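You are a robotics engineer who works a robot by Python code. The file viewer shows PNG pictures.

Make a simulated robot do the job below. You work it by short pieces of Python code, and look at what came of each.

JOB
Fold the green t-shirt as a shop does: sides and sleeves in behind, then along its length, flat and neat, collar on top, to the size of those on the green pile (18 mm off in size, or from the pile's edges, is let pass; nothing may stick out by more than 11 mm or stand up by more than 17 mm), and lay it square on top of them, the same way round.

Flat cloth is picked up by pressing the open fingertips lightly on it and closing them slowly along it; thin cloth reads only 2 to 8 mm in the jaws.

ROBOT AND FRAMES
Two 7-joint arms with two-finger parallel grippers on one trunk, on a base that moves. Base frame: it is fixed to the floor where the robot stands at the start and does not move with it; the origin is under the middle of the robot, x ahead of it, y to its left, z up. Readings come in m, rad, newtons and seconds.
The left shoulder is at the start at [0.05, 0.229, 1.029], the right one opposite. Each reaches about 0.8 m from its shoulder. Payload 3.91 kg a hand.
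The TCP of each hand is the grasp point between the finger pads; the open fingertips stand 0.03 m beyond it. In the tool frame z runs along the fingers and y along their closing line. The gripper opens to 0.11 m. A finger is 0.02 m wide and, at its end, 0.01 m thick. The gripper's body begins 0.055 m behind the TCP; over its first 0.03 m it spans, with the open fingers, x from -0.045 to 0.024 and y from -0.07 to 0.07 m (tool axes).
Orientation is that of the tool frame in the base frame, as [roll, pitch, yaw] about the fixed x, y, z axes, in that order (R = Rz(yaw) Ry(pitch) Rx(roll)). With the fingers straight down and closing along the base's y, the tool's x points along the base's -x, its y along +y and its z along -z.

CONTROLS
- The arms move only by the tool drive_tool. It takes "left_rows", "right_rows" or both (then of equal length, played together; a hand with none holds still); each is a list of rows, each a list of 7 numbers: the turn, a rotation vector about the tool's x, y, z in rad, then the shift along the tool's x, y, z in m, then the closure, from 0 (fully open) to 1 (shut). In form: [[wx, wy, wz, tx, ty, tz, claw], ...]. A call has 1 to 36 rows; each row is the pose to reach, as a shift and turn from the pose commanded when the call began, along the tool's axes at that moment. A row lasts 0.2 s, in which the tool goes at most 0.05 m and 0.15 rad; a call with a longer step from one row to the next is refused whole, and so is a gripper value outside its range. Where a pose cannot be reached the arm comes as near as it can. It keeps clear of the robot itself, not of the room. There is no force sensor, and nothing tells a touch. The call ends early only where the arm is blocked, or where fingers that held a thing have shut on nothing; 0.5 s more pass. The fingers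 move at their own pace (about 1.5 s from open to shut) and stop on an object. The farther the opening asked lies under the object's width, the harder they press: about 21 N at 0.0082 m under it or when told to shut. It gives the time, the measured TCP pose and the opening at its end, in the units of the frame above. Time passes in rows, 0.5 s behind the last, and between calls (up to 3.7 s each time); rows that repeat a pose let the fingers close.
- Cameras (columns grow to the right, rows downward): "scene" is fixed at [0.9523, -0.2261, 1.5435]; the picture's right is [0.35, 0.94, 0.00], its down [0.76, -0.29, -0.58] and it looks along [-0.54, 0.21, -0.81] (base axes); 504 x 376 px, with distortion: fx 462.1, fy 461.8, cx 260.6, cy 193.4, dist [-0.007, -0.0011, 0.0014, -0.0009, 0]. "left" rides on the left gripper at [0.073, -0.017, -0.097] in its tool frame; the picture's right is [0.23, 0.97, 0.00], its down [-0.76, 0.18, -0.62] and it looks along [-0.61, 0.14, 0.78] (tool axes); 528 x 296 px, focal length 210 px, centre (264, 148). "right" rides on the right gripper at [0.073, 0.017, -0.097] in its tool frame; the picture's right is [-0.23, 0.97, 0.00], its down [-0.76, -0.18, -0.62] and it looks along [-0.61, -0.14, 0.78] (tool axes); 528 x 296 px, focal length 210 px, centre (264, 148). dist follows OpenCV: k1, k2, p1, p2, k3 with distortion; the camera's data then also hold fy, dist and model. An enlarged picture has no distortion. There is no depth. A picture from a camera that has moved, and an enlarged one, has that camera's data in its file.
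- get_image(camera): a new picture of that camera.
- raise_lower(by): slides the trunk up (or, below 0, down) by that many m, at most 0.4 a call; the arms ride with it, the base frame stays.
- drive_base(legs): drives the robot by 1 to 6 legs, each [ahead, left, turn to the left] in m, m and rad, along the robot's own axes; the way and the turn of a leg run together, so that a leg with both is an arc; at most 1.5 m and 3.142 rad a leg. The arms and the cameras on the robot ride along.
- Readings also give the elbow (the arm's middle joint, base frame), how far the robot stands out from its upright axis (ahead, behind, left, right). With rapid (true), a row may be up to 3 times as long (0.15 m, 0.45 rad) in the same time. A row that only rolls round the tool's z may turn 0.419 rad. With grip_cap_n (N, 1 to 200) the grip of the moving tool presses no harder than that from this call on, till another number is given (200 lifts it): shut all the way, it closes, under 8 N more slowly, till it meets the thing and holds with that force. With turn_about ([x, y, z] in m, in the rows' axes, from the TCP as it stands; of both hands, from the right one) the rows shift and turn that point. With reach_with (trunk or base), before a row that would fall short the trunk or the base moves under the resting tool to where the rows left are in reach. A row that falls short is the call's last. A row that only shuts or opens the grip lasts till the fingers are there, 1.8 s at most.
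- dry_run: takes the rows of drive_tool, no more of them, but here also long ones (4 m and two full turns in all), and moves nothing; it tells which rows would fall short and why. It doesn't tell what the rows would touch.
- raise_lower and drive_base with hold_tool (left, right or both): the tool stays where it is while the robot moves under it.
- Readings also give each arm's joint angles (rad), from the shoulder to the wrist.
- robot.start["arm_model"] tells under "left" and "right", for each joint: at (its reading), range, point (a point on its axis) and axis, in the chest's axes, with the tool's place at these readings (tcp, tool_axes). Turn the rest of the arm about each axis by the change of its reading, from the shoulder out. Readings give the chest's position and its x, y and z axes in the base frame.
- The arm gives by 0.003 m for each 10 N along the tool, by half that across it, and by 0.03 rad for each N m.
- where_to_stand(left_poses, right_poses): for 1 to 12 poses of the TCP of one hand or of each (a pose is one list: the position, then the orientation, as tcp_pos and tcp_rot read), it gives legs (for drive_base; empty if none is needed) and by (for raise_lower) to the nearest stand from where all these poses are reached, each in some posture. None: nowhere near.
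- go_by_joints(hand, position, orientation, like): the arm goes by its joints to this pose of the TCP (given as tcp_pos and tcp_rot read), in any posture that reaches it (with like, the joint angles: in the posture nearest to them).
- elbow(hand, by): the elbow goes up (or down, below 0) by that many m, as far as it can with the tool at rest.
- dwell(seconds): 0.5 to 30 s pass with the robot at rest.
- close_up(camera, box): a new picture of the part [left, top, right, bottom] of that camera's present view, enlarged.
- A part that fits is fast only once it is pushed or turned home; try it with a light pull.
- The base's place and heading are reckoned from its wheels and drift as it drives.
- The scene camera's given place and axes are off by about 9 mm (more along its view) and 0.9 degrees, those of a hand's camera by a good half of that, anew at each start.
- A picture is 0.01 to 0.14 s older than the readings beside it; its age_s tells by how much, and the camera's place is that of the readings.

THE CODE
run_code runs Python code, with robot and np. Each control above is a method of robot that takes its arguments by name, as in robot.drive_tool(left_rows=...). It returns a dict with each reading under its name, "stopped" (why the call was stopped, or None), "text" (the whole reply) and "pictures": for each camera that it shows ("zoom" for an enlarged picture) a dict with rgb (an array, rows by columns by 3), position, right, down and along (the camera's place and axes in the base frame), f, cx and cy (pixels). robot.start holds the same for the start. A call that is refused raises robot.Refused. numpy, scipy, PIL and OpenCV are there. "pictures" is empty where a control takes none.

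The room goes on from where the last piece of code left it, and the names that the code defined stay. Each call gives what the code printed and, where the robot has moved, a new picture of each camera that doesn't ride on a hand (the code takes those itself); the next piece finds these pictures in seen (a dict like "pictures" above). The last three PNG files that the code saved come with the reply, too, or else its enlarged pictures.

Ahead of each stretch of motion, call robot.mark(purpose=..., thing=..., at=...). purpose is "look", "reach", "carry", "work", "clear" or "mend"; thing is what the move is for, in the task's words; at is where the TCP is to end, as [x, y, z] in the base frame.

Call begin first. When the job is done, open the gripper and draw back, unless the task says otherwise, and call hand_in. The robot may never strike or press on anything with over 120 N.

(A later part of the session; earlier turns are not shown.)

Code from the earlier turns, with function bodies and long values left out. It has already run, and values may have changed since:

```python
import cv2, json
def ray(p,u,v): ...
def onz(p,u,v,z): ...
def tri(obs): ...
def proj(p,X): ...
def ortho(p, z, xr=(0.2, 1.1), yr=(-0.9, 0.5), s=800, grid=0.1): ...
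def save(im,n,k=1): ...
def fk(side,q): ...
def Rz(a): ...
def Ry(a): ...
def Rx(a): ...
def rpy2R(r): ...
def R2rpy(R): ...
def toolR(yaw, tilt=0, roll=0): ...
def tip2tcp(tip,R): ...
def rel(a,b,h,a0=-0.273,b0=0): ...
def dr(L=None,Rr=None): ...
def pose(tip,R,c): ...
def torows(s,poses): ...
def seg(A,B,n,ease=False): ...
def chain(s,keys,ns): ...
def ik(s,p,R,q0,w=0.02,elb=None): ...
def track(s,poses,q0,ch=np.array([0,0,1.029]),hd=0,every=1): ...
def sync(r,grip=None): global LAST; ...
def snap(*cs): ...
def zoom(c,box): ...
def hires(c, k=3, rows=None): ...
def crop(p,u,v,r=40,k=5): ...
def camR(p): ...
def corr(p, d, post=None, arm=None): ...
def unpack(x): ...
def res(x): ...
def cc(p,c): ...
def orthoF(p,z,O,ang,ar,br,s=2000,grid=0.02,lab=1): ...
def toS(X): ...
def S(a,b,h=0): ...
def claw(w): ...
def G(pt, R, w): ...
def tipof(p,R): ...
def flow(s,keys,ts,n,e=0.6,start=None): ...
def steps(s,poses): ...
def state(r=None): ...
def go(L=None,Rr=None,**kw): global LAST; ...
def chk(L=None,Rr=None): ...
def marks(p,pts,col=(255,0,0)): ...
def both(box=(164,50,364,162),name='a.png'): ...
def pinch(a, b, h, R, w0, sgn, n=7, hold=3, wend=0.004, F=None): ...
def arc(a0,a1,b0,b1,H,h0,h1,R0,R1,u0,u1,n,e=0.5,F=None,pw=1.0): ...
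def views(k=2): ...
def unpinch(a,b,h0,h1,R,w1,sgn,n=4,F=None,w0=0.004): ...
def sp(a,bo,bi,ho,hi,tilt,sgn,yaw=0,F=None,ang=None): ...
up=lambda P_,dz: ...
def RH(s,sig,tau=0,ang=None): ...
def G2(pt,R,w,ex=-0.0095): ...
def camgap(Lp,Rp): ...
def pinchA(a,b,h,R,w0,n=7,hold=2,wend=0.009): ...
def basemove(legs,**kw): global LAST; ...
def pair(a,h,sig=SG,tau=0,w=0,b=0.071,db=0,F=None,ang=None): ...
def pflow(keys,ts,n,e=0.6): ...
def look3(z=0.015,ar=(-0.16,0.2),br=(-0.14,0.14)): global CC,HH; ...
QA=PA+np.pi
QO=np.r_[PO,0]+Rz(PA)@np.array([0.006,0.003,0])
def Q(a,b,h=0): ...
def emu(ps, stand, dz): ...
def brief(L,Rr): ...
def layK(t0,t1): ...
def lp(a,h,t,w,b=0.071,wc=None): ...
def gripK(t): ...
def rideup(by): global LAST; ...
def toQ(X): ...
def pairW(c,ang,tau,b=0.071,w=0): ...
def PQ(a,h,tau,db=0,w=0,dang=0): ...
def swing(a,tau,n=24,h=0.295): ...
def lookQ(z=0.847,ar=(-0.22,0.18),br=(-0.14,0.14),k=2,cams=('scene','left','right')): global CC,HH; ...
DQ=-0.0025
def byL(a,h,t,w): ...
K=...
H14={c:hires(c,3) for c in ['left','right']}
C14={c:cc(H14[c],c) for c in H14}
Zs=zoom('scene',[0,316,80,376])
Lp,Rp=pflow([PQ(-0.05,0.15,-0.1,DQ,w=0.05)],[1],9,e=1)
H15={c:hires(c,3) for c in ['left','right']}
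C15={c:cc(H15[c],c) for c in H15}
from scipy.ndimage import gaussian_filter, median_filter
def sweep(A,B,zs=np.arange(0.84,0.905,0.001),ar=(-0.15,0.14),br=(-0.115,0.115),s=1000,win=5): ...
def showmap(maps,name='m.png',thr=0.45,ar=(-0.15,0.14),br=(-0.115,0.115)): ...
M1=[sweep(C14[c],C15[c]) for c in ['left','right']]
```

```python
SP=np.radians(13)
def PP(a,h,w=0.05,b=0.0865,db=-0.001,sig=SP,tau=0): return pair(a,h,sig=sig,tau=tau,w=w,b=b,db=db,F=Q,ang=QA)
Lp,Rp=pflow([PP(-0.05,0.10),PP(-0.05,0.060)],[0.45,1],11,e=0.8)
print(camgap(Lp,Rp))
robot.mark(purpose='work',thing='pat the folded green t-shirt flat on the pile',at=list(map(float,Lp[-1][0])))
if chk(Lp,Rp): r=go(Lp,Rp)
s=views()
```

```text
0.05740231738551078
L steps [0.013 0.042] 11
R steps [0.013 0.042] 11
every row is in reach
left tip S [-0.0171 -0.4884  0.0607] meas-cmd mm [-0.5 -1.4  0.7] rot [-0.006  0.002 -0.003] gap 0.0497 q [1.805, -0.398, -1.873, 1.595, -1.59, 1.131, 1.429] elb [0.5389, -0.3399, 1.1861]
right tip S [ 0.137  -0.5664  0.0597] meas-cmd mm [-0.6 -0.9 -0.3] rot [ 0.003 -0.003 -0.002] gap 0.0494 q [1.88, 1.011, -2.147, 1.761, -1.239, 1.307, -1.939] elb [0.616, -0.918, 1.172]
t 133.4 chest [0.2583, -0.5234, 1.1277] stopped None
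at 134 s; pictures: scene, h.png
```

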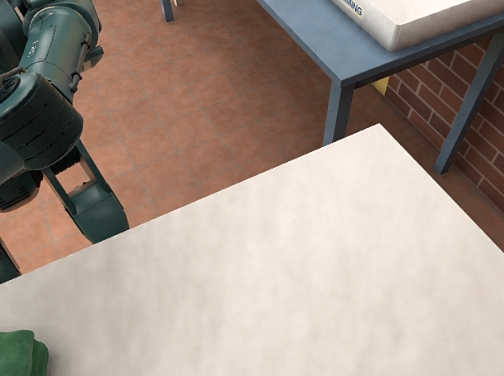

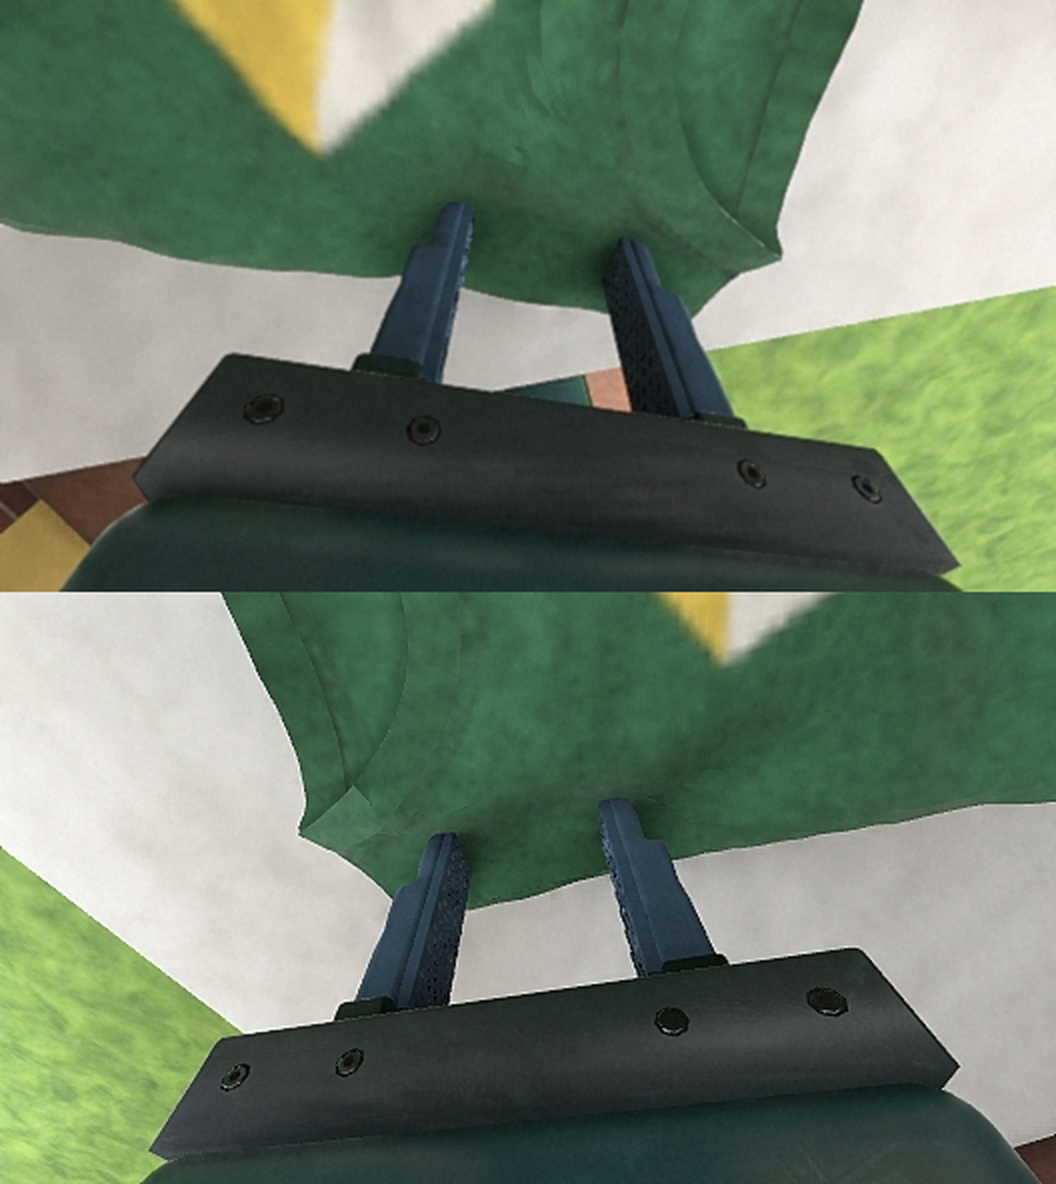

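```python
Lp,Rp=pflow([PP(-0.05,0.053)],[1],3,e=1)
r=go(Lp,Rp)
```

```text
left tip S [-0.0167 -0.4884  0.0542] meas-cmd mm [-0.1 -1.4  1.2] rot [-0.006  0.002 -0.001] gap 0.0497 q [1.737, -0.389, -1.859, 1.587, -1.653, 1.175, 1.431] elb [0.5422, -0.3372, 1.169]
right tip S [ 0.1368 -0.566   0.0525] meas-cmd mm [-0.9 -0.6 -0.5] rot [ 0.005 -0.003 -0.003] gap 0.0492 q [1.862, 1.007, -2.152, 1.756, -1.248, 1.288, -1.941] elb [0.617, -0.9159, 1.17]
t 134.6 chest [0.258, -0.5233, 1.1289] stopped None
at 135 s; pictures: scene
```

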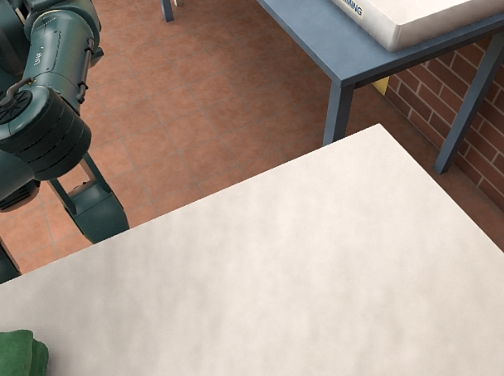

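```python
Lp=flow('left',[PP(-0.05,0.049)[0]],[1],3,e=1); Rp=flow('right',[PP(-0.05,0.047)[1]],[1],3,e=1)
r=go(Lp,Rp); s=views(); save(zoom('scene',[0,316,80,376])['rgb'],'a.png',1.5)
```

```text
left tip S [-0.0168 -0.4883  0.0508] meas-cmd mm [-0.3 -1.3  1.8] rot [-0.007 -0.    -0.003] gap 0.0497 q [1.731, -0.391, -1.866, 1.587, -1.66, 1.168, 1.433] elb [0.5431, -0.337, 1.1681]
right tip S [ 0.1364 -0.5656  0.0474] meas-cmd mm [-1.4 -0.3  0.4] rot [ 0.005 -0.003 -0.003] gap 0.0492 q [1.85, 1.004, -2.154, 1.754, -1.253, 1.276, -1.943] elb [0.618, -0.9151, 1.168]
t 135.5 chest [0.2579, -0.5233, 1.1288] stopped None
at 136 s; pictures: scene, h.png, a.png
```

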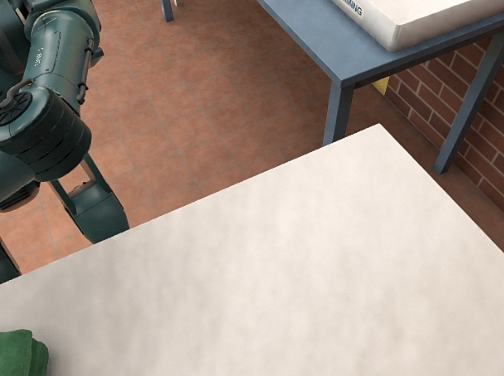

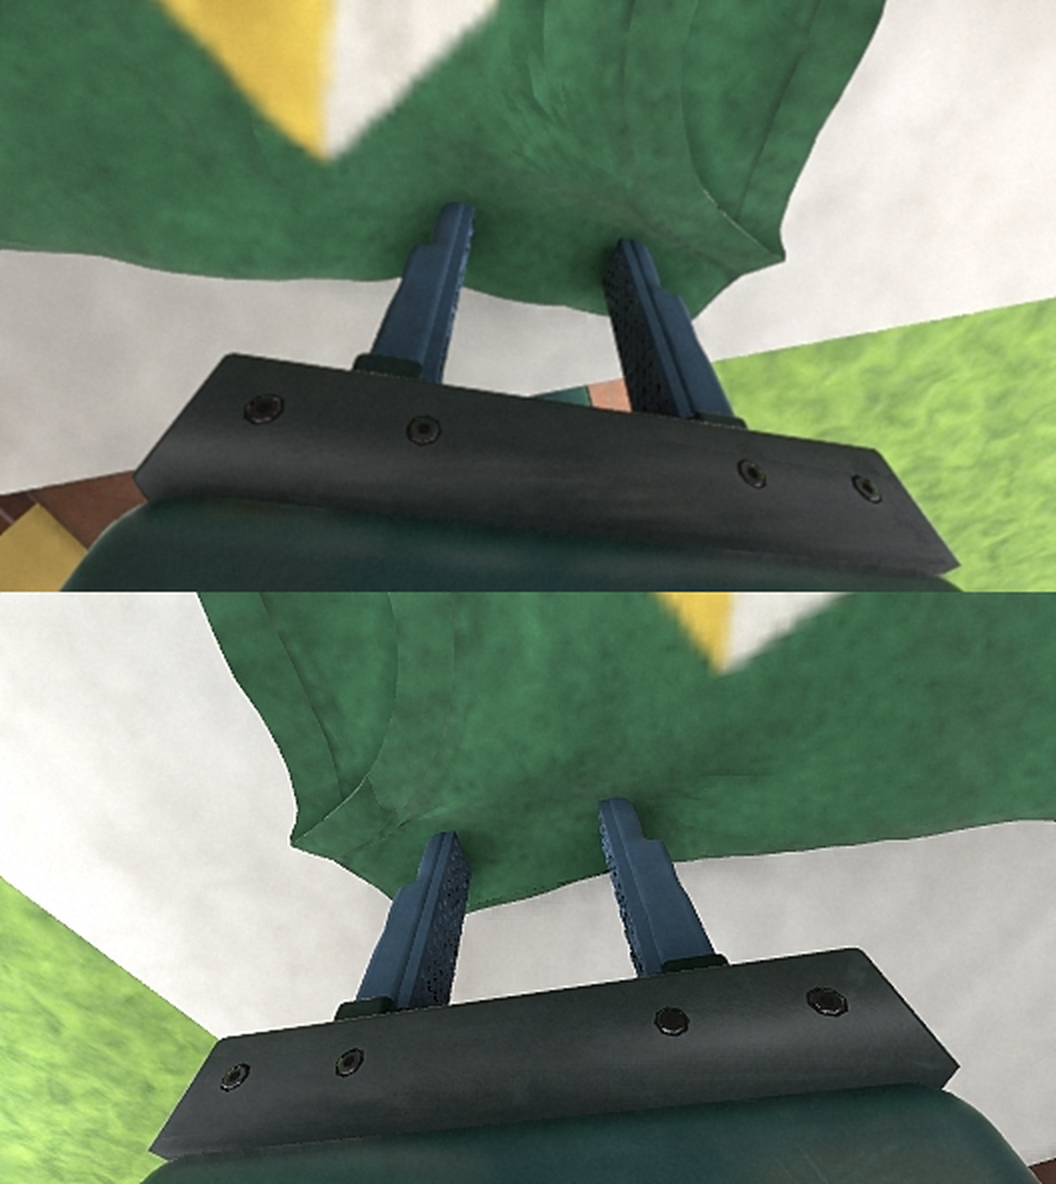

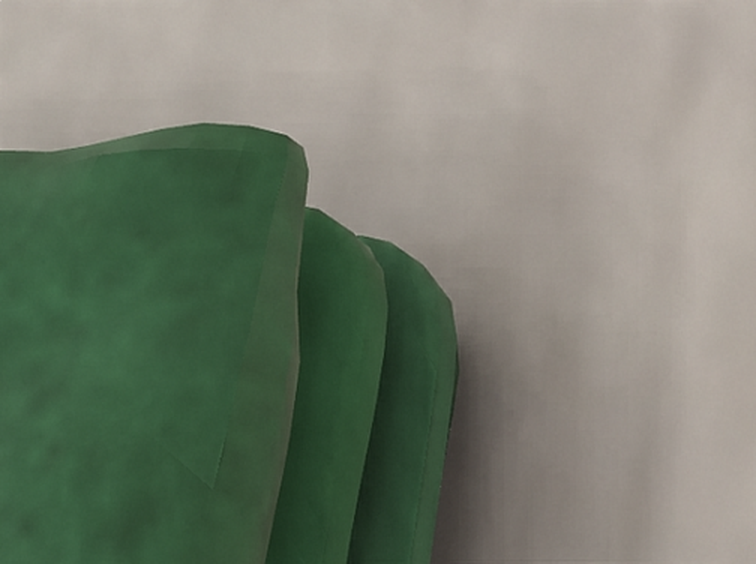

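```python
Lp,Rp=pflow([PP(-0.05,0.10,sig=np.radians(15),b=0.083),PQ(-0.05,0.15,-0.1,DQ,w=0.05)],[0.55,1],9,e=0.8)
if chk(Lp,Rp): r=go(Lp,Rp)
H16={c:hires(c,3) for c in ['left','right']}; C16={c:cc(H16[c],c) for c in H16}
save(np.hstack([orthoF(C16[c],0.875,QO,QA,(-0.16,0.14),(-0.12,0.12),s=3000,grid=0.02) for c in C16]),'s.png')
Lp,Rp=pflow([PQ(0.04,0.15,-0.1,DQ,w=0.05)],[1],7,e=1)
if chk(Lp,Rp): r=go(Lp,Rp)
H17={c:hires(c,3) for c in ['left','right']}; C17={c:cc(H17[c],c) for c in H17}
M2=[sweep(C16[c],C17[c]) for c in ['left','right']]; showmap(M2)
save(zoom('scene',[0,316,80,376])['rgb'],'a.png',1.5)
```

```text
L steps [0.016 0.042] 9
R steps [0.016 0.042] 9
every row is in reach
left tip S [-0.0017 -0.4958  0.1504] meas-cmd mm [-0.1 -1.1  0.4] rot [-0.004  0.006 -0.003] gap 0.0497 q [1.871, -0.265, -1.665, 1.686, -1.63, 1.201, 1.44] elb [0.5369, -0.3021, 1.2131]
right tip S [ 0.1246 -0.5598  0.1496] meas-cmd mm [-0.6 -0.7 -0.4] rot [ 0.005 -0.004 -0.001] gap 0.0494 q [2.014, 0.951, -2.082, 1.684, -1.038, 1.611, -1.913] elb [0.618, -0.9051, 1.202]
t 138.4 chest [0.2583, -0.5233, 1.1279] stopped None
L steps [0.019 0.   ] 7
R steps [0.019 0.   ] 7
every row is in reach
left tip S [ 0.0396 -0.4155  0.1499] meas-cmd mm [ 0.1 -0.9 -0.1] rot [-0.004  0.004 -0.003] gap 0.0497 q [1.854, 0.007, -1.7, 1.848, -1.642, 1.171, 1.326] elb [0.5279, -0.218, 1.2119]
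right tip S [ 0.1658 -0.4798  0.1495] meas-cmd mm [-0.3 -0.8 -0.5] rot [0.004 0.001 0.001] gap 0.0494 q [1.934, 0.674, -2.037, 1.47, -0.953, 1.573, -1.873] elb [0.6569, -0.8269, 1.2091]
t 140.2 chest [0.2584, -0.5231, 1.1276] stopped None
at 140 s; pictures: scene, s.png, m.png, a.png
```

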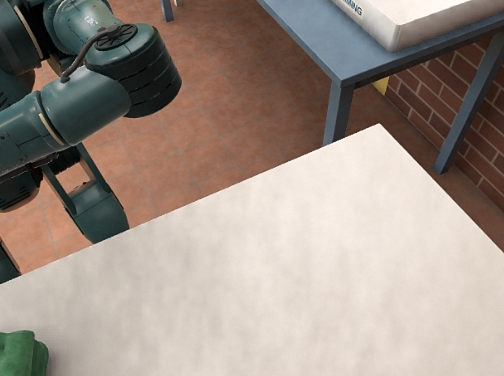

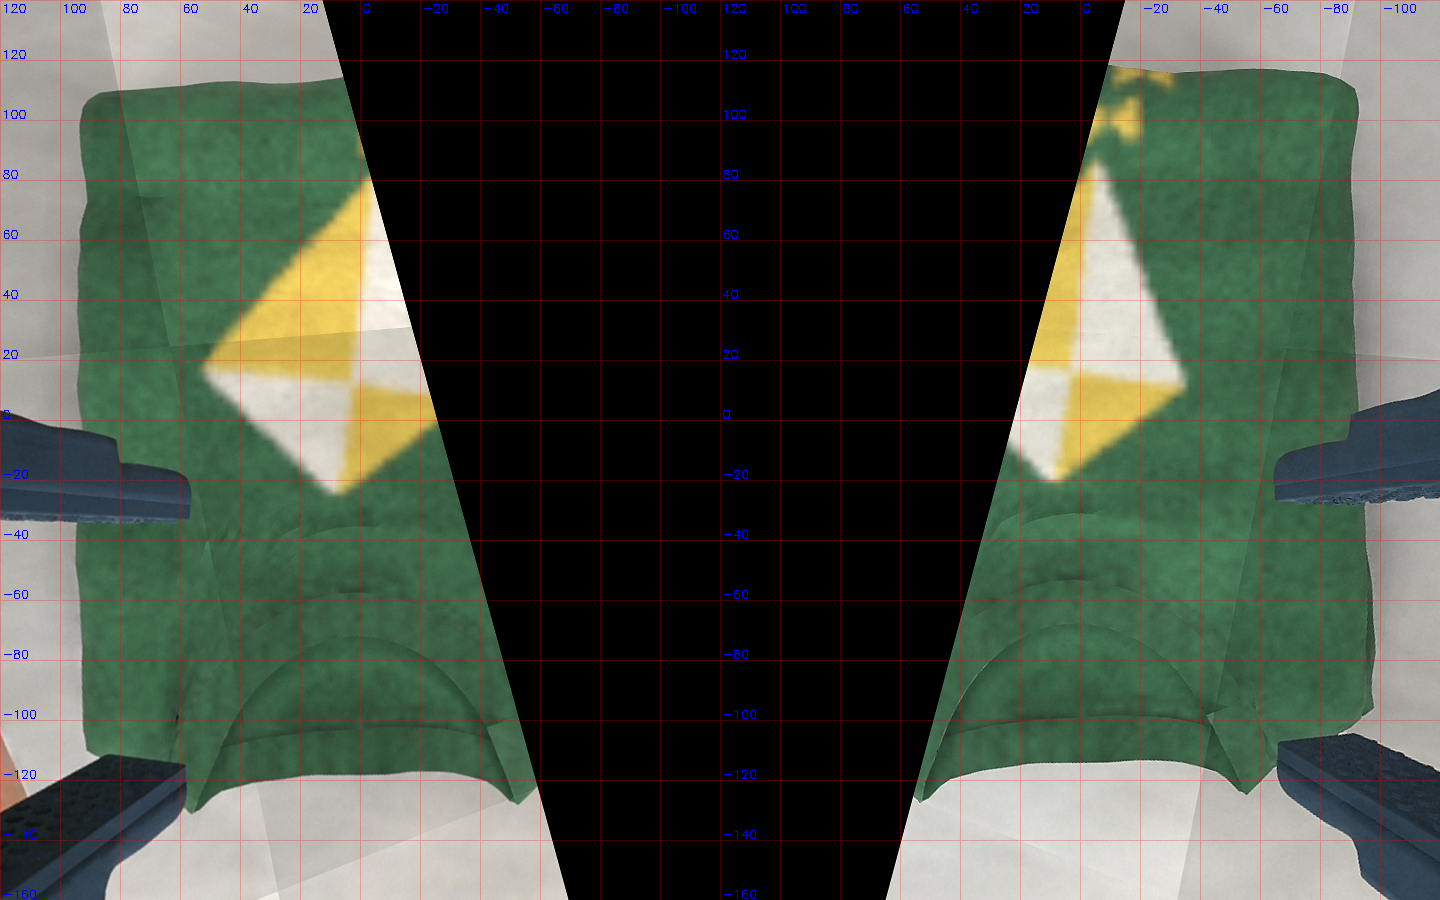

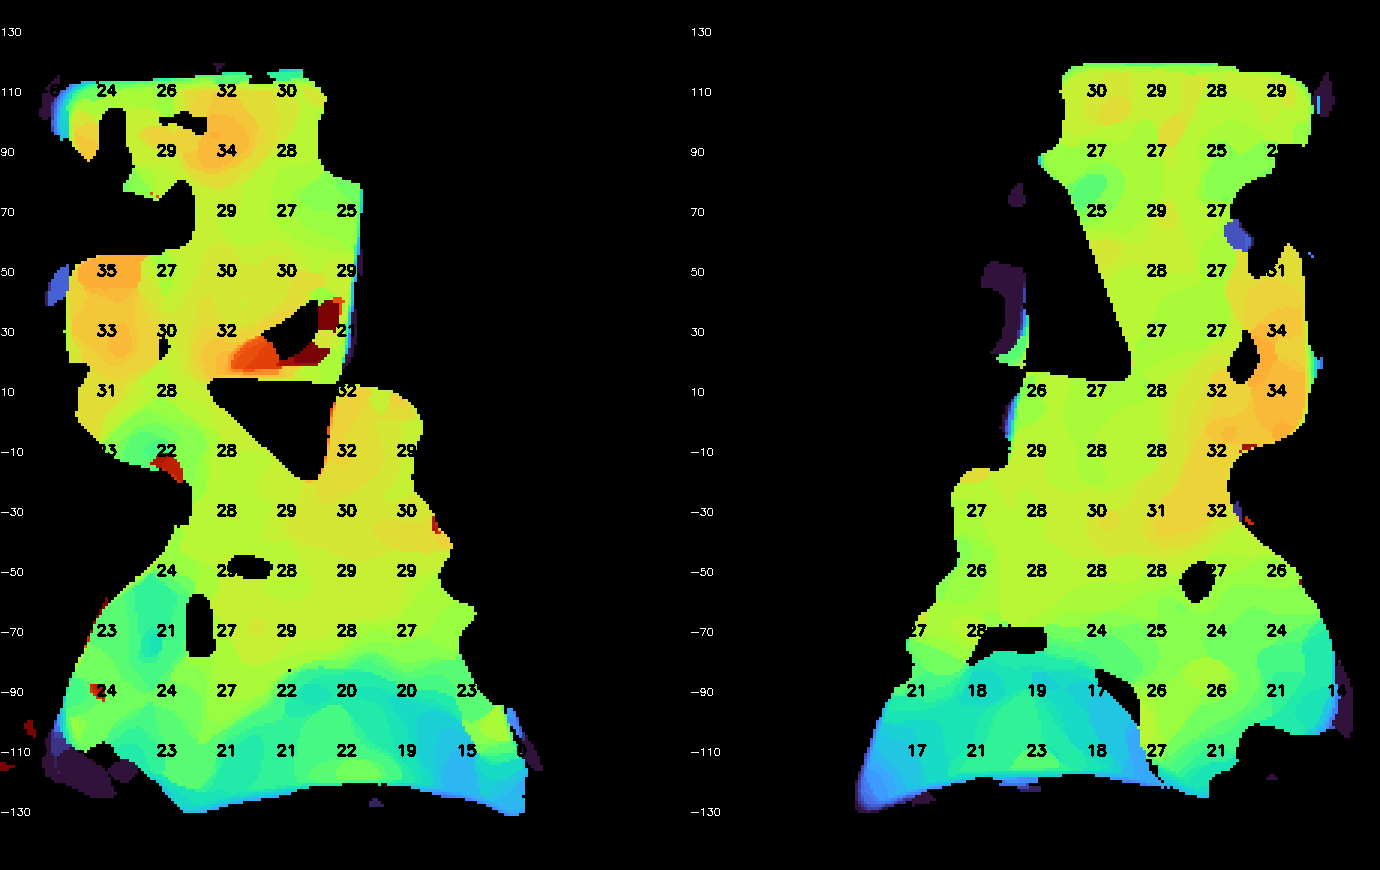

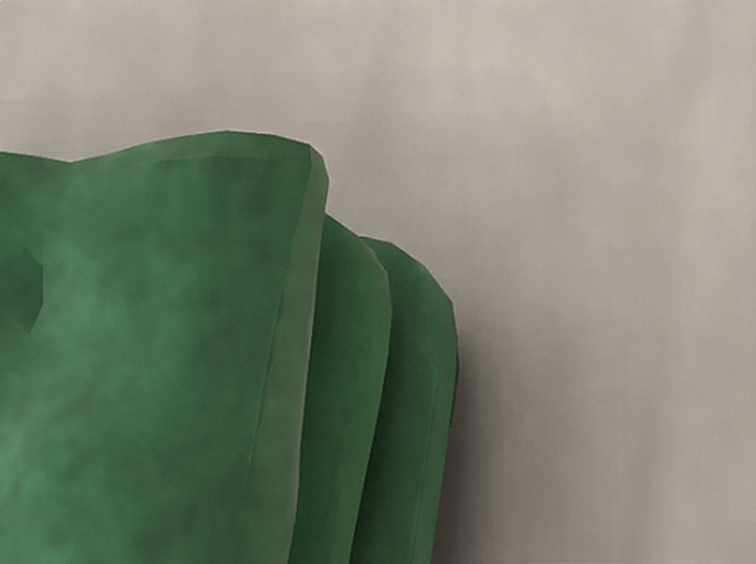

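```python
def mix(A,B): return (A[0],B[1])
S30=np.radians(29)
robot.mark(purpose='work',thing='pat the folded green t-shirt flat on the pile',at=list(map(float,PP(0.035,0.05)[0][0])))
Lp,Rp=pflow([PP(0.035,0.10,w=0.036),mix(PP(0.035,0.051,w=0.036),PP(0.035,0.049,w=0.036))],[0.42,1],12,e=0.8)
if chk(Lp,Rp) and camgap(Lp,Rp)>0.052: r=go(Lp,Rp)
Lp,Rp=pflow([PP(0.036,0.09,w=0.04,sig=np.radians(15),b=0.084),PP(0.058,0.105,w=0.06,sig=np.radians(25),b=0.058),PP(0.067,0.088,w=0.06,sig=S30,b=0.046),mix(PP(0.067,0.057,w=0.06,sig=S30,b=0.046),PP(0.067,0.055,w=0.06,sig=S30,b=0.046))],[0.25,0.5,0.72,1],16,e=0.6)
print(camgap(Lp,Rp))
if chk(Lp,Rp) and camgap(Lp,Rp)>0.052: r=go(Lp,Rp)
s=views()
```

```text
L steps [0.013 0.04 ] 12
R steps [0.013 0.04 ] 12
every row is in reach
left tip S [ 0.0223 -0.4126  0.0516] meas-cmd mm [ 0.1 -1.2  0.6] rot [-0.006 -0.001 -0.003] gap 0.0343 q [1.719, -0.129, -1.874, 1.761, -1.716, 1.164, 1.354] elb [0.544, -0.2559, 1.1661]
right tip S [ 0.1761 -0.4899  0.0487] meas-cmd mm [-0.4 -0.2 -0.3] rot [ 0.009 -0.    -0.004] gap 0.0343 q [1.796, 0.744, -2.103, 1.576, -1.157, 1.25, -1.885] elb [0.658, -0.845, 1.1708]
t 142.9 chest [0.2584, -0.5233, 1.127] stopped None
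0.059666840325479906
L steps [0.012 0.062] 16
R steps [0.012 0.062] 16
every row is in reach
left tip S [ 0.0734 -0.4027  0.0578] meas-cmd mm [ 0.6 -1.1  0.8] rot [-0.008 -0.002 -0.006] gap 0.0595 q [1.749, -0.042, -1.958, 1.868, -2.072, 1.051, 1.538] elb [0.5391, -0.2291, 1.176]
right tip S [ 0.1541 -0.443   0.0553] meas-cmd mm [-0.8 -0.2  0.3] rot [ 0.004  0.002 -0.002] gap 0.0595 q [1.688, 0.639, -2.014, 1.396, -0.908, 1.396, -1.983] elb [0.6723, -0.8119, 1.15]
t 146.7 chest [0.2581, -0.5229, 1.1286] stopped None
at 147 s; pictures: scene, h.png
```

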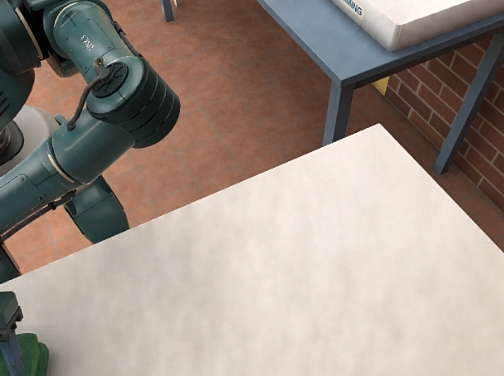

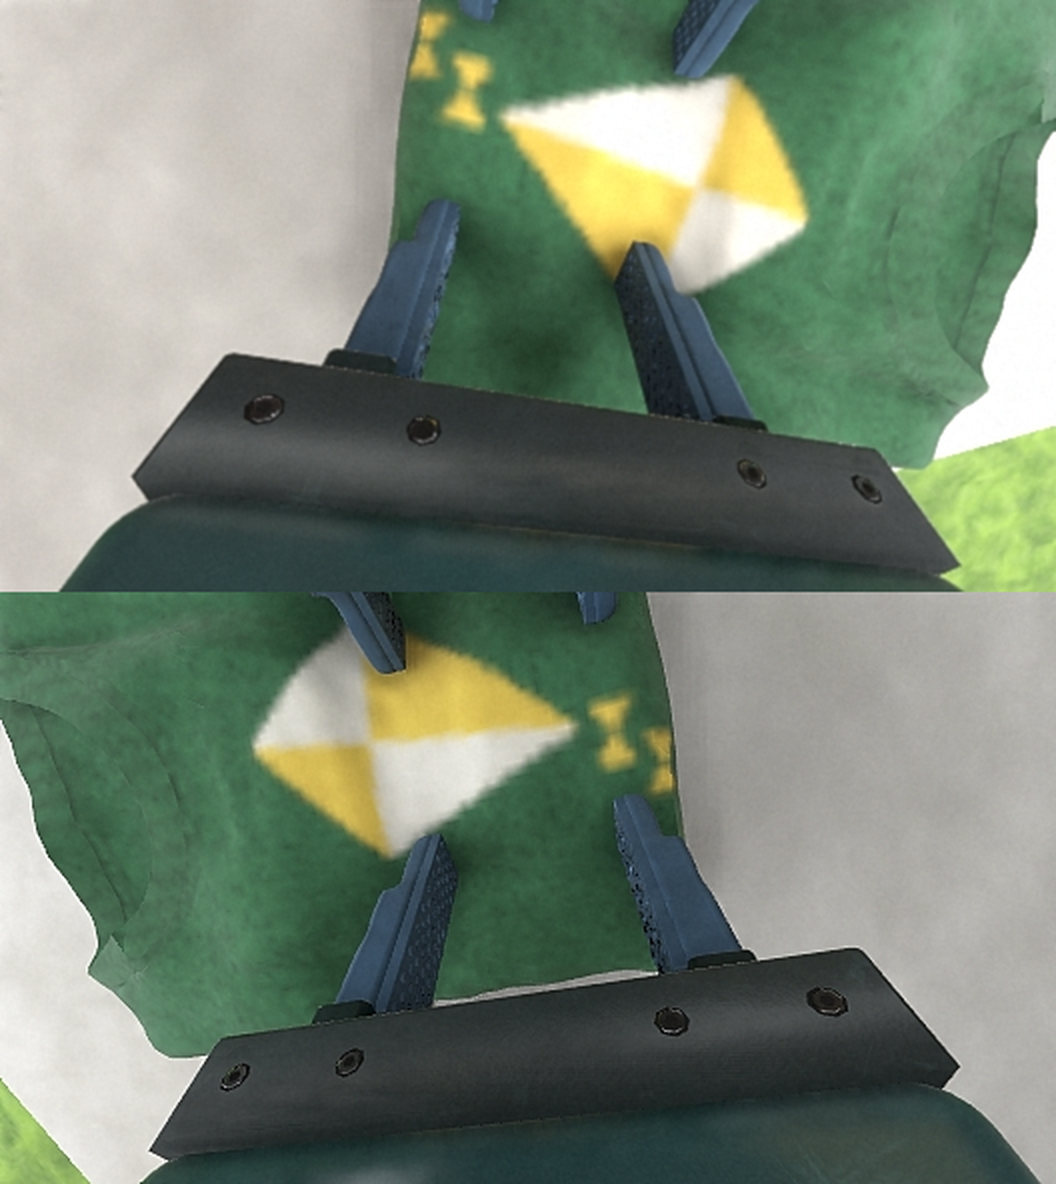

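```python
Lp,Rp=pflow([PP(0.067,0.10,w=0.055,sig=np.radians(27),b=0.05),PQ(0.065,0.15,-0.05,DQ,w=0.04)],[0.5,1],9,e=0.8)
if chk(Lp,Rp) and camgap(Lp,Rp)>0.052: r=go(Lp,Rp)
H18={c:hires(c,3) for c in ['left','right']}; C18={c:cc(H18[c],c) for c in H18}
Lp,Rp=pflow([PQ(-0.035,0.15,-0.05,DQ,w=0.04)],[1],7,e=1)
if chk(Lp,Rp): r=go(Lp,Rp)
H19={c:hires(c,3) for c in ['left','right']}; C19={c:cc(H19[c],c) for c in H19}
M3=[sweep(C18[c],C19[c]) for c in ['left','right']]; showmap(M3)
save(np.hstack([orthoF(C19[c],0.870,QO,QA,(-0.16,0.14),(-0.12,0.12),s=3000,grid=0.02) for c in C19]),'s.png')
save(zoom('scene',[0,316,80,376])['rgb'],'a.png',1.5)
```

```text
L steps [0.015 0.038] 9
R steps [0.016 0.038] 9
every row is in reach
left tip S [ 0.0511 -0.3933  0.1501] meas-cmd mm [ 0.2 -0.9  0.1] rot [-0.005  0.005 -0.003] gap 0.0415 q [1.881, 0.047, -1.726, 1.866, -1.632, 1.185, 1.288] elb [0.523, -0.2071, 1.219]
right tip S [ 0.1772 -0.4576  0.1498] meas-cmd mm [-0.3 -0.8 -0.2] rot [0.001 0.    0.002] gap 0.0415 q [1.909, 0.632, -2.004, 1.426, -0.944, 1.543, -1.88] elb [0.662, -0.814, 1.206]
t 149.7 chest [0.2583, -0.5233, 1.1272] stopped None
L steps [0.021 0.   ] 7
R steps [0.021 0.   ] 7
every row is in reach
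left tip S [ 0.0052 -0.4821  0.1508] meas-cmd mm [-0.1 -0.7  0.8] rot [-0.005  0.006 -0.001] gap 0.0415 q [1.904, -0.253, -1.688, 1.696, -1.607, 1.213, 1.422] elb [0.534, -0.299, 1.2231]
right tip S [ 0.1313 -0.5465  0.1491] meas-cmd mm [-0.7 -0.7 -0.9] rot [ 0.003  0.002 -0.002] gap 0.0415 q [1.995, 0.939, -2.061, 1.672, -1.023, 1.574, -1.923] elb [0.621, -0.9011, 1.201]
t 151.6 chest [0.2585, -0.5233, 1.1286] stopped None
at 152 s; pictures: scene, m.png, s.png, a.png
```

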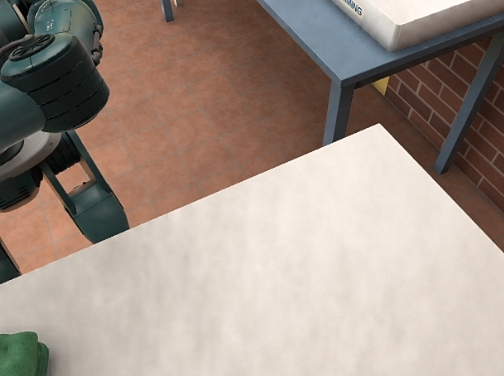

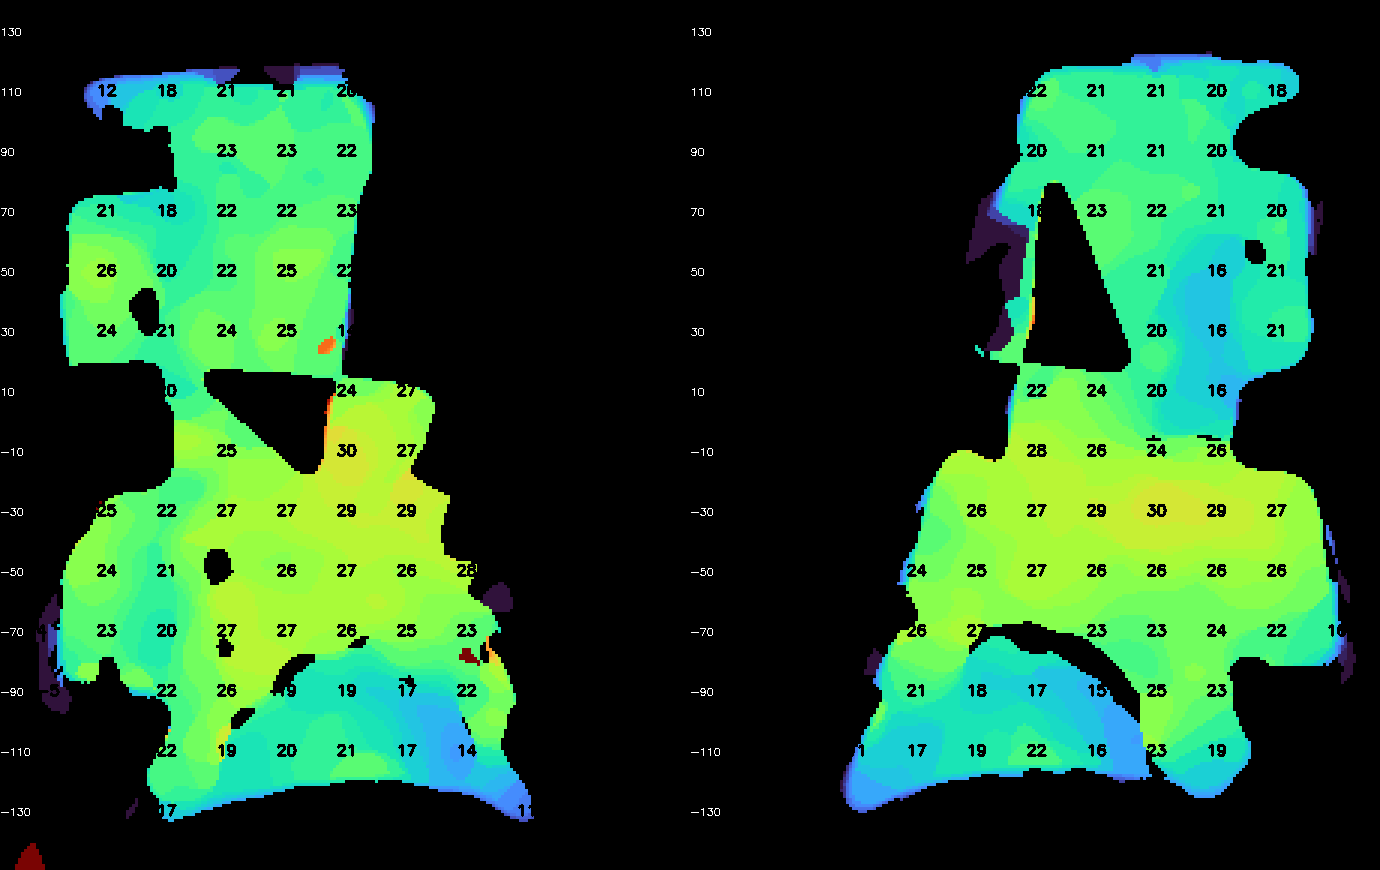

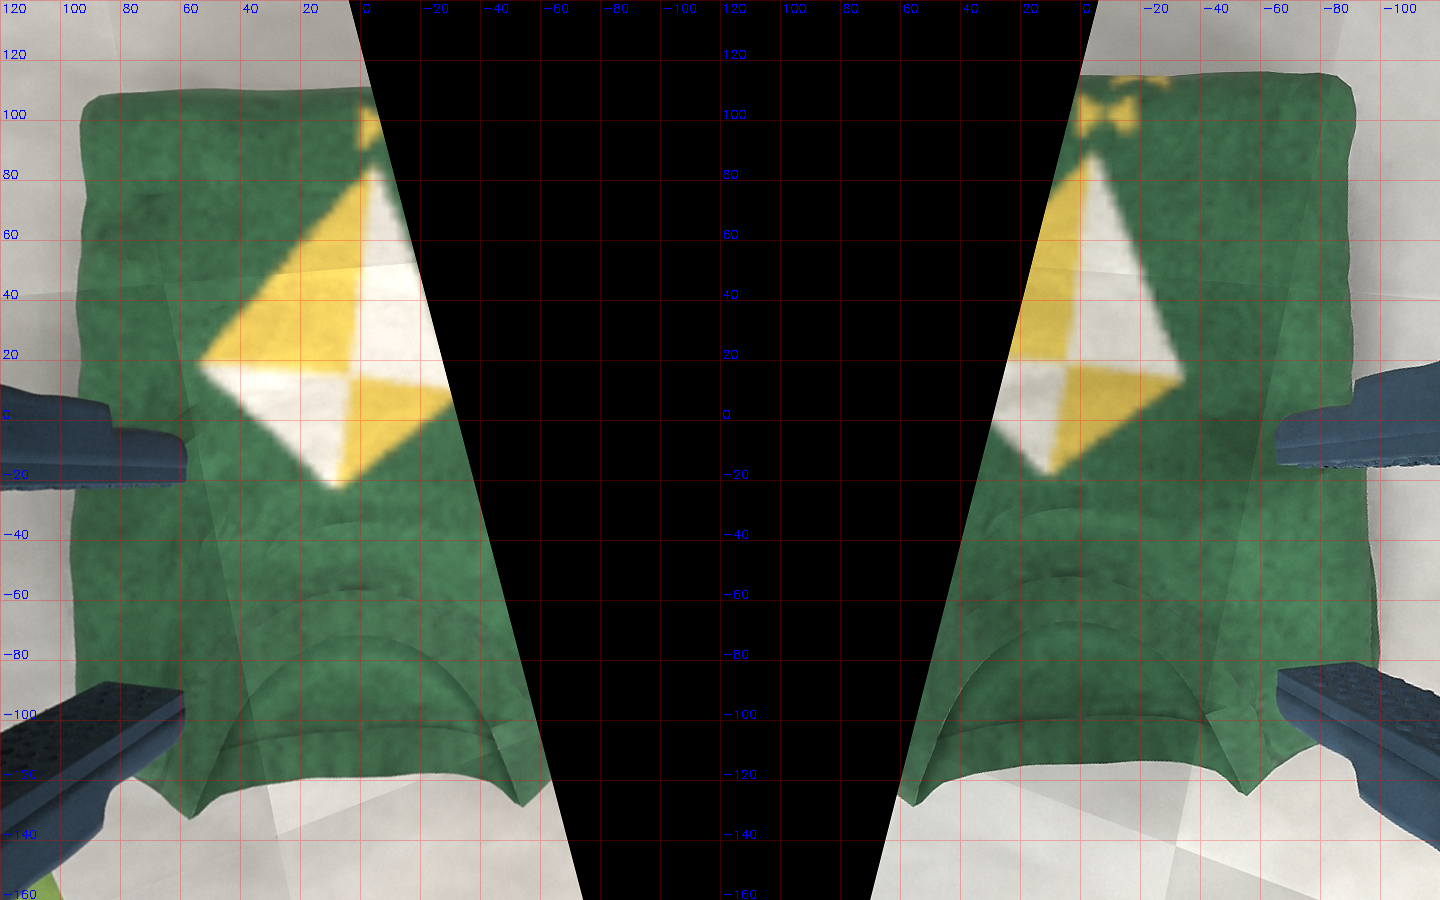

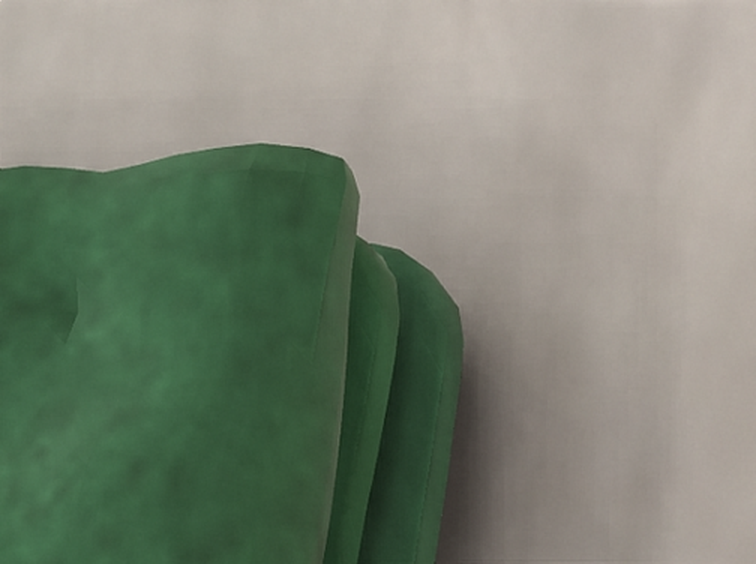

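```python
state()
S31=np.radians(31)
robot.mark(purpose='work',thing='pat the folded green t-shirt flat on the pile',at=list(map(float,PP(-0.035,0.057,sig=S31,b=0.042)[0][0])))
Lp,Rp=pflow([PP(-0.035,0.098,w=0.024,sig=S31,b=0.043),mix(PP(-0.035,0.058,w=0.024,sig=S31,b=0.043),PP(-0.035,0.056,w=0.024,sig=S31,b=0.043))],[0.55,1],12,e=0.8)
print(camgap(Lp,Rp))
if chk(Lp,Rp) and camgap(Lp,Rp)>0.052:
    r=go(Lp,Rp)
    robot.mark(purpose='clear',thing='draw back from the green t-shirt on the pile',at=list(map(float,PQ(0.06,0.2,0,DQ)[0][0])))
    Lp,Rp=pflow([PP(-0.035,0.10,w=0.024,sig=np.radians(28),b=0.048),PQ(-0.035,0.16,-0.05,DQ,w=0.07)],[0.45,1],10,e=0.8)
    if chk(Lp,Rp) and camgap(Lp,Rp)>0.052: r=go(Lp,Rp)
H20={c:hires(c,3) for c in ['left','right']}; C20={c:cc(H20[c],c) for c in H20}
save(np.hstack([orthoF(C20[c],0.868,QO,QA,(-0.16,0.14),(-0.12,0.12),s=3000,grid=0.02) for c in C20]),'s.png')
```

```text
left tip S [ 0.0052 -0.4821  0.1508] meas-cmd mm [-0.1 -0.7  0.8] rot [-0.005  0.006 -0.001] gap 0.0415 q [1.904, -0.253, -1.688, 1.696, -1.607, 1.213, 1.422] elb [0.534, -0.299, 1.2231]
right tip S [ 0.1313 -0.5465  0.1491] meas-cmd mm [-0.7 -0.7 -0.9] rot [ 0.003  0.002 -0.002] gap 0.0415 q [1.995, 0.939, -2.061, 1.672, -1.023, 1.574, -1.923] elb [0.621, -0.9011, 1.201]
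t 151.6 chest [0.2585, -0.5233, 1.1286] stopped None
0.06500025761795358
L steps [0.011 0.042] 12
R steps [0.012 0.042] 12
every row is in reach
left tip S [ 0.029  -0.4952  0.0593] meas-cmd mm [ 0.1 -1.8  1.3] rot [-0.003 -0.001 -0.006] gap 0.0226 q [1.7, -0.335, -1.887, 1.696, -2.072, 1.173, 1.635] elb [0.5459, -0.3199, 1.158]
right tip S [ 0.1049 -0.5323  0.0556] meas-cmd mm [-1.  -0.1 -0.4] rot [ 0.003 -0.001 -0.002] gap 0.0226 q [1.772, 0.932, -2.108, 1.623, -0.951, 1.414, -2.061] elb [0.6329, -0.8962, 1.1571]
t 154.3 chest [0.2582, -0.5232, 1.1273] stopped None
L steps [0.015 0.037] 10
R steps [0.015 0.037] 10
every row is in reach
left tip S [ 0.0049 -0.4819  0.1605] meas-cmd mm [-0.5 -0.6  0.5] rot [-0.005  0.004 -0.005] gap 0.0703 q [1.813, -0.241, -1.597, 1.696, -1.677, 1.333, 1.401] elb [0.5401, -0.2931, 1.1989]
right tip S [ 0.1313 -0.5465  0.1598] meas-cmd mm [-0.8 -0.8 -0.2] rot [ 0.004 -0.003 -0.001] gap 0.0703 q [2.016, 0.941, -2.053, 1.672, -1.012, 1.595, -1.918] elb [0.619, -0.902, 1.2042]
t 156.8 chest [0.2583, -0.5233, 1.1277] stopped None
at 157 s; pictures: scene, s.png
```

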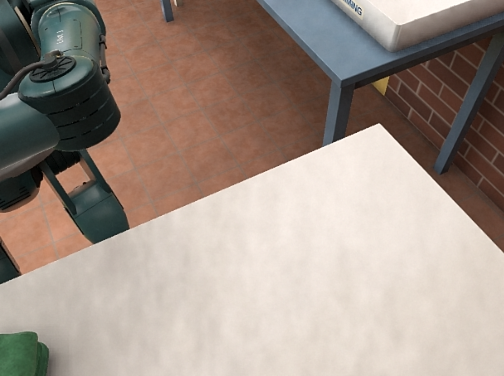

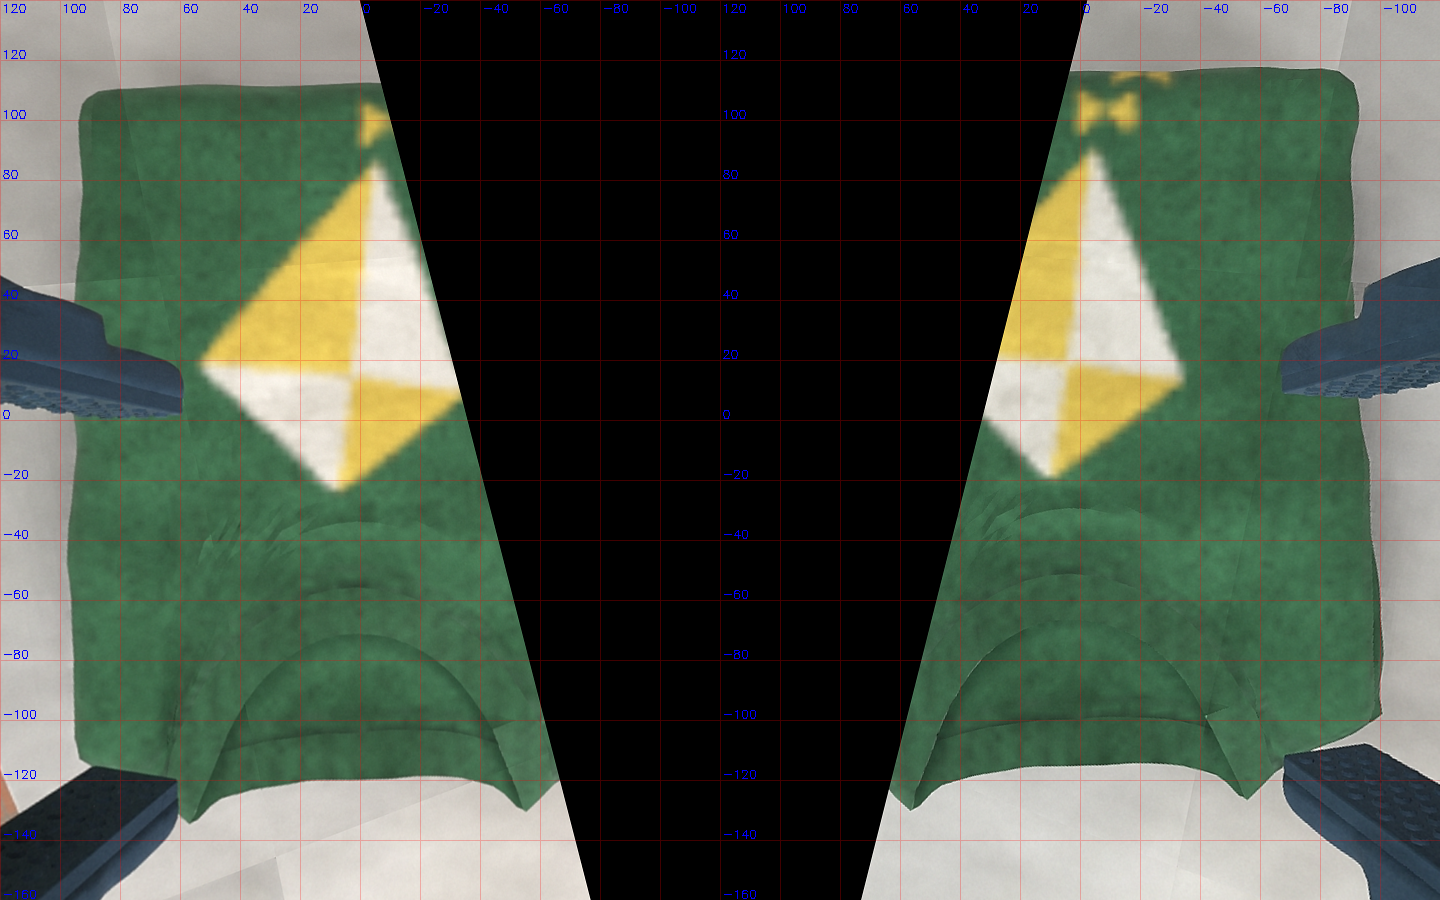

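```python
Lp=flow('left',[G2(Q(0.10,0.17,0.23),RH('left',np.radians(30),-0.1,QA),0.11)],[1],11,e=1)
Rp=flow('right',[G2(Q(-0.17,-0.15,0.23),RH('right',np.radians(30),0.2,QA),0.11)],[1],11,e=1)
robot.mark(purpose='clear',thing='draw back from the green t-shirt on the pile',at=list(map(float,Lp[-1][0])))
if chk(Lp,Rp): r=go(Lp,Rp)
H21={c:hires(c,3) for c in ['left','right']}; C21={c:cc(H21[c],c) for c in H21}
M4=[sweep(C20[c],C21[c]) for c in ['left','right']]; showmap(M4,thr=0.4)
save(np.hstack([orthoF(C21[c],0.868,QO,QA,(-0.17,0.15),(-0.13,0.13),s=2700,grid=0.02) for c in C21]),'s.png')
save(np.vstack([H21['left']['rgb'][:560],H21['right']['rgb'][:560]]),'h.png')
for c in C21: print(c,toQ(C21[c]['position']))
```

```text
L steps [0.025 0.025] 11
R steps [0.024 0.041] 11
every row is in reach
left tip S [-0.0227 -0.3157  0.2298] meas-cmd mm [ 0.6 -0.6 -0.3] rot [-0.003 -0.004 -0.006] gap 0.1097 q [1.909, 0.375, -1.433, 2.37, -1.682, 1.367, 1.513] elb [0.475, -0.116, 1.2289]
right tip S [ 0.1376 -0.702   0.2293] meas-cmd mm [-1.  -1.2 -0.7] rot [-0.001 -0.002 -0.006] gap 0.1097 q [2.066, 1.175, -1.988, 1.234, -0.925, 1.974, -2.454] elb [0.5759, -0.956, 1.1856]
t 159.5 chest [0.2584, -0.5233, 1.1278] stopped None
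left [0.1366 0.1564 0.3768]
right [-0.1847 -0.1363  0.3847]
at 159 s; pictures: scene, m.png, s.png, h.png
```

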